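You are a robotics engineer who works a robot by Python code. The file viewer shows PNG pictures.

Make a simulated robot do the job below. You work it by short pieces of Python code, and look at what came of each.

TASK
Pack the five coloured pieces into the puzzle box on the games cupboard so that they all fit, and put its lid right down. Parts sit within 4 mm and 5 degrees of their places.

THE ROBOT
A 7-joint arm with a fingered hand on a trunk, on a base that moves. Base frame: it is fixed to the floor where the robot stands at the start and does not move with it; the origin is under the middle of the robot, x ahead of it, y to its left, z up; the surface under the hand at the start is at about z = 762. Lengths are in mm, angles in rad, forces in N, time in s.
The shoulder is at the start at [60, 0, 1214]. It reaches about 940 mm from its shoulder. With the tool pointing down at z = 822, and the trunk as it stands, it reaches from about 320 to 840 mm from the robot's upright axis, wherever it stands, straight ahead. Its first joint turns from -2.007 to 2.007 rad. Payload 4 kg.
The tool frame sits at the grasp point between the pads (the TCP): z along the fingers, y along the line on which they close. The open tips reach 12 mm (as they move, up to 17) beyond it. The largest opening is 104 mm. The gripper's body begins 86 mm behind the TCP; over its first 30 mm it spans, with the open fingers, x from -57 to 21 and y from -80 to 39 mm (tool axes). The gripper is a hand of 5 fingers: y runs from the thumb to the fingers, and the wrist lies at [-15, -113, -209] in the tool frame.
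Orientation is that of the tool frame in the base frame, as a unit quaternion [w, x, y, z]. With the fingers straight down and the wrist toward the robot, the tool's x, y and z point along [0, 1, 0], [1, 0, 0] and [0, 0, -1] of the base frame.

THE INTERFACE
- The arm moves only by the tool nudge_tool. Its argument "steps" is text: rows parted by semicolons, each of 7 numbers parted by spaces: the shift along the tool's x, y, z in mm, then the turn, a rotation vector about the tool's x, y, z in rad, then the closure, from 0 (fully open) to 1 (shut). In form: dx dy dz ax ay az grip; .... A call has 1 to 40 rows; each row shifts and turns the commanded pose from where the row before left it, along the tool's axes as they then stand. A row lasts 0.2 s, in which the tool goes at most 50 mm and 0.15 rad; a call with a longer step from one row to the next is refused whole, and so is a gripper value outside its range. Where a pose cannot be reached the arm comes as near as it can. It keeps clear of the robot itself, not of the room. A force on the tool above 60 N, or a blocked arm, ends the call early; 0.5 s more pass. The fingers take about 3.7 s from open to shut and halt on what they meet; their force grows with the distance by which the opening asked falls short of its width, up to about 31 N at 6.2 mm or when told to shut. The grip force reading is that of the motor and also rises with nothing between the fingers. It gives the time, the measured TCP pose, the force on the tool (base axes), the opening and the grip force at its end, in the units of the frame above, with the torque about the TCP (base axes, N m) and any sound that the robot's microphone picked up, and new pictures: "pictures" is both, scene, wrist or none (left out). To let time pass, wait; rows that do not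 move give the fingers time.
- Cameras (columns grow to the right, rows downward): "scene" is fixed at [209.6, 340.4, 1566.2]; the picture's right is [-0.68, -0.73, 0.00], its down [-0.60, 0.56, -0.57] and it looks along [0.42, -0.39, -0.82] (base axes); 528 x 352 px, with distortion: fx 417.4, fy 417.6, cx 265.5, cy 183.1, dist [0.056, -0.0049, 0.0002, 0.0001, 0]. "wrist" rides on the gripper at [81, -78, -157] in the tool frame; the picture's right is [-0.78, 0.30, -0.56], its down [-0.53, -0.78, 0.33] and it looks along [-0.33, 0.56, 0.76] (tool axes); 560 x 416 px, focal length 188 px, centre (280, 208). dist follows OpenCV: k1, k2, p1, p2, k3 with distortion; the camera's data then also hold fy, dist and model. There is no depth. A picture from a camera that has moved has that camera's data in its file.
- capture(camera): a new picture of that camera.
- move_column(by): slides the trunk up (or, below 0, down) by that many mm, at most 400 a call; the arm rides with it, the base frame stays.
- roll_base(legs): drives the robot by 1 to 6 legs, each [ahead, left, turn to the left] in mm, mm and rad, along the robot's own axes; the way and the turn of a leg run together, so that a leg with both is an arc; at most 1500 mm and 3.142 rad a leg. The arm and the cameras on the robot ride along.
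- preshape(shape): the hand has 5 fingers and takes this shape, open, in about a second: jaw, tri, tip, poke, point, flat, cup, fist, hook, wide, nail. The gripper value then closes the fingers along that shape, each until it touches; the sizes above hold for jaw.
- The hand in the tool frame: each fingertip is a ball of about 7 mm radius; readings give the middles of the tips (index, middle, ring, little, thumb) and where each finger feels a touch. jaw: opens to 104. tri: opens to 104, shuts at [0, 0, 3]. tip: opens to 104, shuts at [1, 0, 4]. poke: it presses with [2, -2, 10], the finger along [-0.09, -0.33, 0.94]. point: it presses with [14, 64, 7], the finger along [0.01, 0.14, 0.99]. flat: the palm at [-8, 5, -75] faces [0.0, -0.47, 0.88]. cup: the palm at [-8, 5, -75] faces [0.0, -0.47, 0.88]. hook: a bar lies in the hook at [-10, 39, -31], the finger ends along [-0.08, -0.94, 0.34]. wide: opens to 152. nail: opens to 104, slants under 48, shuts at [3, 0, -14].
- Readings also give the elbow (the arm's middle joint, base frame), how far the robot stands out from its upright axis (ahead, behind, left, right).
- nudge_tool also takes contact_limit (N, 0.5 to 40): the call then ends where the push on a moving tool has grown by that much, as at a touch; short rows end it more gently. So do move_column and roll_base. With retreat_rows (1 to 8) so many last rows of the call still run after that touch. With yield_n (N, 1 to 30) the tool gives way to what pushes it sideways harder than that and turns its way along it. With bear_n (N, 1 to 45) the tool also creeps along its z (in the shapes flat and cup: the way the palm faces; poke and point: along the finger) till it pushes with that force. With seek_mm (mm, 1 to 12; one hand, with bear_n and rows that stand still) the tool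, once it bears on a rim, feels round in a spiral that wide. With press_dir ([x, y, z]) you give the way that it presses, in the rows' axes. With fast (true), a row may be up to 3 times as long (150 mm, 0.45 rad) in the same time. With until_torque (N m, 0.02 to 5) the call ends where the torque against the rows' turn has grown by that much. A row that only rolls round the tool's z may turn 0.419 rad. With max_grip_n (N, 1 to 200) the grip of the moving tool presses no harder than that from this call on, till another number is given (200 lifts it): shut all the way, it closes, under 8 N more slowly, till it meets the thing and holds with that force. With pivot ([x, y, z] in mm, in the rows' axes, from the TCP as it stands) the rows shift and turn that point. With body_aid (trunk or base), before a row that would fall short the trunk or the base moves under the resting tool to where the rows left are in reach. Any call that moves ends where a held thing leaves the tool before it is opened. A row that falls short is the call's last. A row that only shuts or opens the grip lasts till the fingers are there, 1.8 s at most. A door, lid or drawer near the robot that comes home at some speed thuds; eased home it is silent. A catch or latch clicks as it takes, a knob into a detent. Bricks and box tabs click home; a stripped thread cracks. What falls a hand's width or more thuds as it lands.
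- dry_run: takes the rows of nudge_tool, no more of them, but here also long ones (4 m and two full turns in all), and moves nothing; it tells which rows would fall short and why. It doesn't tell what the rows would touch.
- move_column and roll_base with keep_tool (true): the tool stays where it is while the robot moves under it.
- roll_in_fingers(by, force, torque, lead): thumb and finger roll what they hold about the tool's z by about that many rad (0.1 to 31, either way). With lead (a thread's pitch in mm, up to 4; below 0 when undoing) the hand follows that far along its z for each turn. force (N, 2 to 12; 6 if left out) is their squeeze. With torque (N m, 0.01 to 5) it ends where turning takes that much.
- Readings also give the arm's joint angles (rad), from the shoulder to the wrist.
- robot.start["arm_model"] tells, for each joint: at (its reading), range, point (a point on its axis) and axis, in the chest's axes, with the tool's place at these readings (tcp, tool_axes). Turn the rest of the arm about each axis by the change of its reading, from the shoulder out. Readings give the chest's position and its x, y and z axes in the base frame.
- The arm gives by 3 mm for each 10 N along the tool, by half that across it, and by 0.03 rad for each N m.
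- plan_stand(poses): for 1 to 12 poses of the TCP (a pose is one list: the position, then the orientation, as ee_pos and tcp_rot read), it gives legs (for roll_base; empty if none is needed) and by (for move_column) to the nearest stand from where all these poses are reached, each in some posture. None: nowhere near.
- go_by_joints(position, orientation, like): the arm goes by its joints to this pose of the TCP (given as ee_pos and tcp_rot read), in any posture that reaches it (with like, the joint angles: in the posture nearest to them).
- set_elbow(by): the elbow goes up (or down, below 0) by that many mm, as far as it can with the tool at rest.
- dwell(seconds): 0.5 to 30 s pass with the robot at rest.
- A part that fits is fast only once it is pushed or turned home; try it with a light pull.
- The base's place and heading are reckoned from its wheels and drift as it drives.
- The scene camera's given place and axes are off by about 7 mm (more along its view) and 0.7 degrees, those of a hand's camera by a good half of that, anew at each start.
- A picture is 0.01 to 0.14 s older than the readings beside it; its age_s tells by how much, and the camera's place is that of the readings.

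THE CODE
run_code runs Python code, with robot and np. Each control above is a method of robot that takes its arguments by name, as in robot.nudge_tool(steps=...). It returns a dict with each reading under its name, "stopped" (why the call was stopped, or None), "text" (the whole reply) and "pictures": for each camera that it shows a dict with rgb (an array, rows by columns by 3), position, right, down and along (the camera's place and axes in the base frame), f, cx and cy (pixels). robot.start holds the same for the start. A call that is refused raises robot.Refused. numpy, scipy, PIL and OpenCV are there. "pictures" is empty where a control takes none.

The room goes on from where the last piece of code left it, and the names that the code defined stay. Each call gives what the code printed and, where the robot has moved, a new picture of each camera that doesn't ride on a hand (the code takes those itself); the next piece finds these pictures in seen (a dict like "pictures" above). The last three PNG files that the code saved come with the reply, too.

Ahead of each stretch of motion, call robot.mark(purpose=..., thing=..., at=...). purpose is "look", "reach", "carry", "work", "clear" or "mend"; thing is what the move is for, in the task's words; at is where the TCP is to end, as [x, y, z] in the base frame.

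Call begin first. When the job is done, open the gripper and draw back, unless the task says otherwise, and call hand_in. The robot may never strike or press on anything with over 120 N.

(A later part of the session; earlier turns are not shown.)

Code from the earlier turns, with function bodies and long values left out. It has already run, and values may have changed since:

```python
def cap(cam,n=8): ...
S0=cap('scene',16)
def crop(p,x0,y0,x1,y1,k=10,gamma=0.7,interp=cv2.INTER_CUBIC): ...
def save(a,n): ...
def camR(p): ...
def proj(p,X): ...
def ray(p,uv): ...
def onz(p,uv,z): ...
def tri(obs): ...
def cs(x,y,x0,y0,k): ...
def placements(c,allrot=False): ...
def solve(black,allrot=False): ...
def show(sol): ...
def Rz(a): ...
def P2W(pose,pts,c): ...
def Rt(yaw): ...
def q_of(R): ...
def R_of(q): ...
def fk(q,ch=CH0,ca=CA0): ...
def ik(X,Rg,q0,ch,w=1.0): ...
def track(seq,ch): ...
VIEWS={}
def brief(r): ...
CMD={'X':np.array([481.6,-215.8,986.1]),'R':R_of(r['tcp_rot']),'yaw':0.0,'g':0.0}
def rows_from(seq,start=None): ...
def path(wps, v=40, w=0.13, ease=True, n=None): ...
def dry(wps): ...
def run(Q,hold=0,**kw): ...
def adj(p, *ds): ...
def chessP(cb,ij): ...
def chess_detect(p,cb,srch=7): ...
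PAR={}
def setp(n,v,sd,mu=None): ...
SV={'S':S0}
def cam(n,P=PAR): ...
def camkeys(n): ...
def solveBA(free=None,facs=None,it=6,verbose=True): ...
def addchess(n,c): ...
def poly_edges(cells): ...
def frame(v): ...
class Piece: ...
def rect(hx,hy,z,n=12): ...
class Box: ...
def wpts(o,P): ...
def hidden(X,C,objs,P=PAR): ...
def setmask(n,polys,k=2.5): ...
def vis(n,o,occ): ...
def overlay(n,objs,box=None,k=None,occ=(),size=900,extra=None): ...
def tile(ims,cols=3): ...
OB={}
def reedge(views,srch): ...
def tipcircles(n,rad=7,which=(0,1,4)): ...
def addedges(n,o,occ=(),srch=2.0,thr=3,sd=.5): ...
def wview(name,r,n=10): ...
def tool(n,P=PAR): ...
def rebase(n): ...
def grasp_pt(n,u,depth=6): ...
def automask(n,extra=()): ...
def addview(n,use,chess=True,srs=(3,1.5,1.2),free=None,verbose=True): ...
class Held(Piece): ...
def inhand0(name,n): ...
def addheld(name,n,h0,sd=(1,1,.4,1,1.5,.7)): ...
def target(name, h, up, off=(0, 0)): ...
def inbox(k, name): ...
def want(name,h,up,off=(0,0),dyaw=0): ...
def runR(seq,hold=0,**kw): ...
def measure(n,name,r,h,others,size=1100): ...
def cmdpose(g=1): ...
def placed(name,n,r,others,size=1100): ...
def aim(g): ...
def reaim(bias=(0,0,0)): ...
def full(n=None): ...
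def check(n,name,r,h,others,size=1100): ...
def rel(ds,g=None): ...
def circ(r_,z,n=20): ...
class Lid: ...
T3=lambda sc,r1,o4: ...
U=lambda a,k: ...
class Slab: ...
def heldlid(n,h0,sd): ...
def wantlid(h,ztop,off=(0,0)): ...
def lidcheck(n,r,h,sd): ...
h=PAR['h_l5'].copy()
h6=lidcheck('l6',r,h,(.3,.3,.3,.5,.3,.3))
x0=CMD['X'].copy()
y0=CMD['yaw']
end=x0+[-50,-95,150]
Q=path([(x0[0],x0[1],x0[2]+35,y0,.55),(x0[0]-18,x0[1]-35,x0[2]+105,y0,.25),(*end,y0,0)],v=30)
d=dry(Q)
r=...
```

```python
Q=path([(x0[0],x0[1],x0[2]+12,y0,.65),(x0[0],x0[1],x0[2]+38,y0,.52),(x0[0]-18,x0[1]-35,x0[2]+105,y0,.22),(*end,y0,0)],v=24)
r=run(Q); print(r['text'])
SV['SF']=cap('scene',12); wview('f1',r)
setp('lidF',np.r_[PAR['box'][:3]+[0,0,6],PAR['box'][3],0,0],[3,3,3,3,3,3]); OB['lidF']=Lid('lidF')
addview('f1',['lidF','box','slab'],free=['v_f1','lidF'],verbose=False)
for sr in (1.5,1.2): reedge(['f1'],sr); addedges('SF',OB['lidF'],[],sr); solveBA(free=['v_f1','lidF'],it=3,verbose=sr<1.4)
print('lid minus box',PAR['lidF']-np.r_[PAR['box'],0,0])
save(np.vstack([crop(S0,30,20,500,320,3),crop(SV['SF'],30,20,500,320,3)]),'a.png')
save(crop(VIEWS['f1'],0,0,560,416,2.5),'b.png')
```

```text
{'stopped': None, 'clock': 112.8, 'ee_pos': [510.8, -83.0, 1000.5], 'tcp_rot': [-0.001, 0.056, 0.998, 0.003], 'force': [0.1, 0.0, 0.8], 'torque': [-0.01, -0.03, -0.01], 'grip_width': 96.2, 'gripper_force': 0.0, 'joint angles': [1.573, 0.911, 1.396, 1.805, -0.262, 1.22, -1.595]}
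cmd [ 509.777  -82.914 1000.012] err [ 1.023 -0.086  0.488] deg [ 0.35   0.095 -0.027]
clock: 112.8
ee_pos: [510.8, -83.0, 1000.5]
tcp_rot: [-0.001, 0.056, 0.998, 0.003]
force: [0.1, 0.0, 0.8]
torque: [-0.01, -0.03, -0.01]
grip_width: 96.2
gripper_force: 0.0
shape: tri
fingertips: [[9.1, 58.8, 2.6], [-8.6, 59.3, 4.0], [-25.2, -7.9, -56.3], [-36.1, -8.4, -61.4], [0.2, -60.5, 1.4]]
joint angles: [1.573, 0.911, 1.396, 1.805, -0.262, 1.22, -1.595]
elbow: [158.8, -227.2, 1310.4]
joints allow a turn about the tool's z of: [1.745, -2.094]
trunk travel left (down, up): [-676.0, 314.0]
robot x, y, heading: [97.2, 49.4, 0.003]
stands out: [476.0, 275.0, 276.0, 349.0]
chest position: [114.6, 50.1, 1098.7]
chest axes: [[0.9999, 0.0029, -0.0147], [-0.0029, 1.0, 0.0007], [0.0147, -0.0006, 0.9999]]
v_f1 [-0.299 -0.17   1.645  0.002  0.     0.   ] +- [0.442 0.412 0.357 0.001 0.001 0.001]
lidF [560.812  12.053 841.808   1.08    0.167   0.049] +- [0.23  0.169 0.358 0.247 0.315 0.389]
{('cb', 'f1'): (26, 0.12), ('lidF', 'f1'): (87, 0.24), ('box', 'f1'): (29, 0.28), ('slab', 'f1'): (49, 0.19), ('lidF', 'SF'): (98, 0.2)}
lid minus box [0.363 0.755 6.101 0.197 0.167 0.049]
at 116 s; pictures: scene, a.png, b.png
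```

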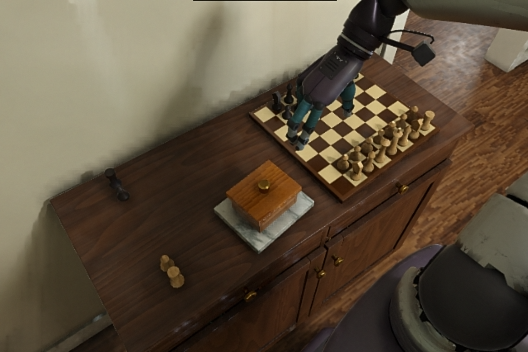

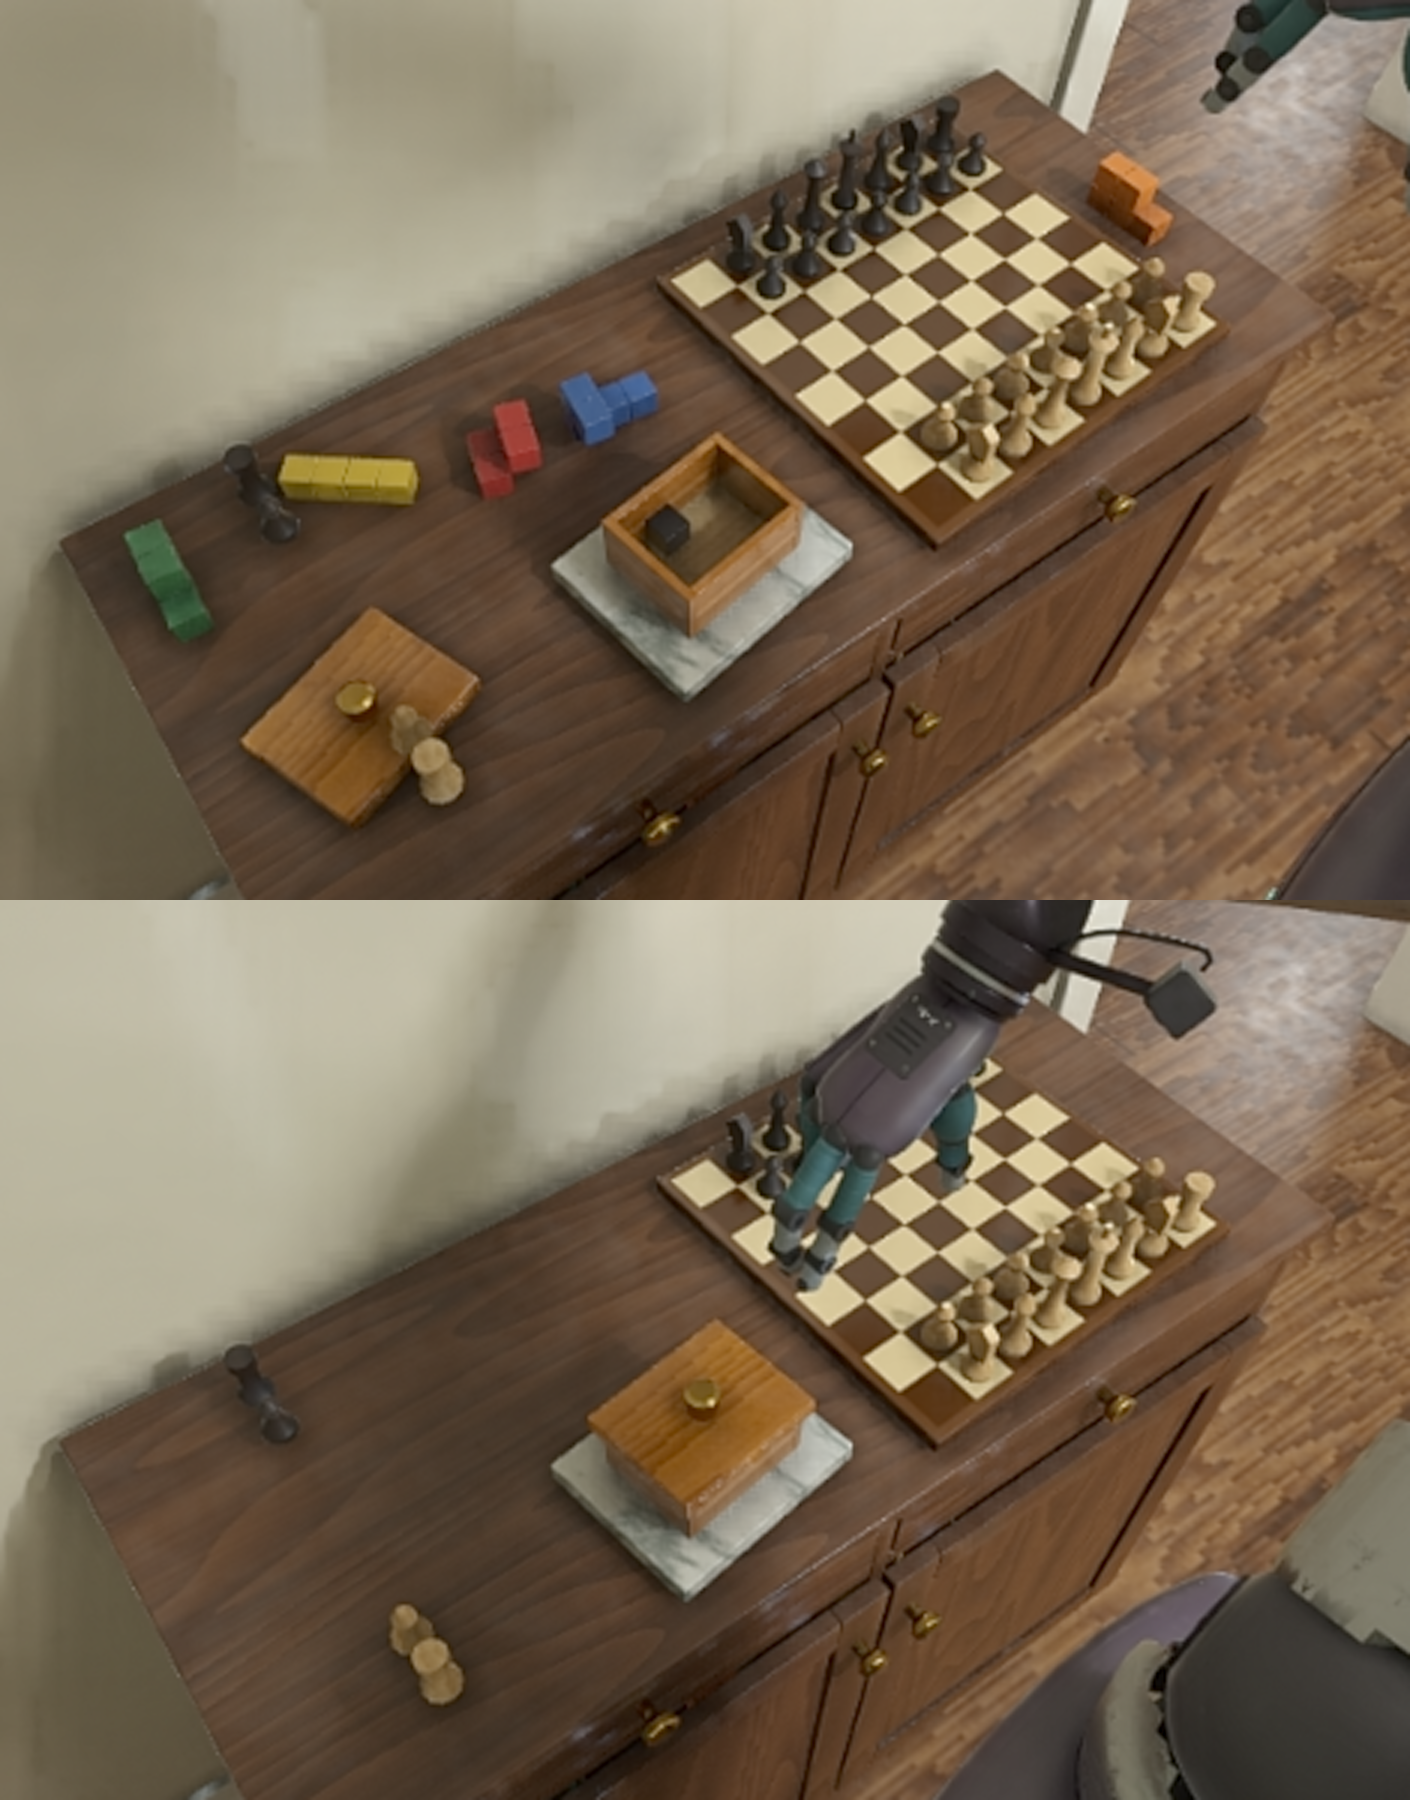

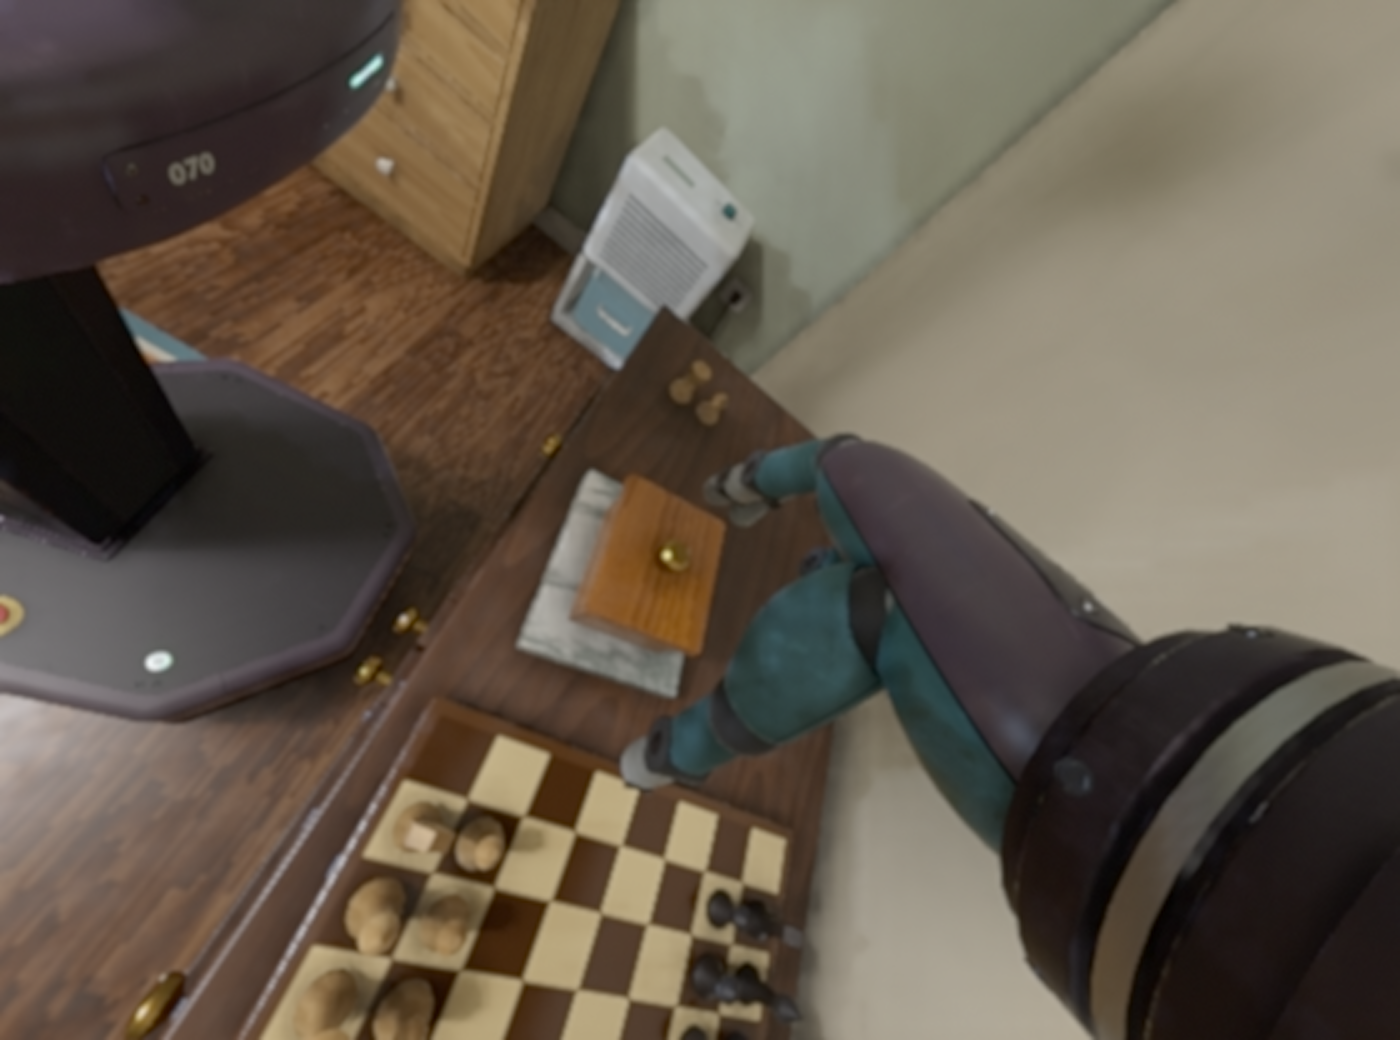

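Request:
hand_in()

```text
Handed in.
```

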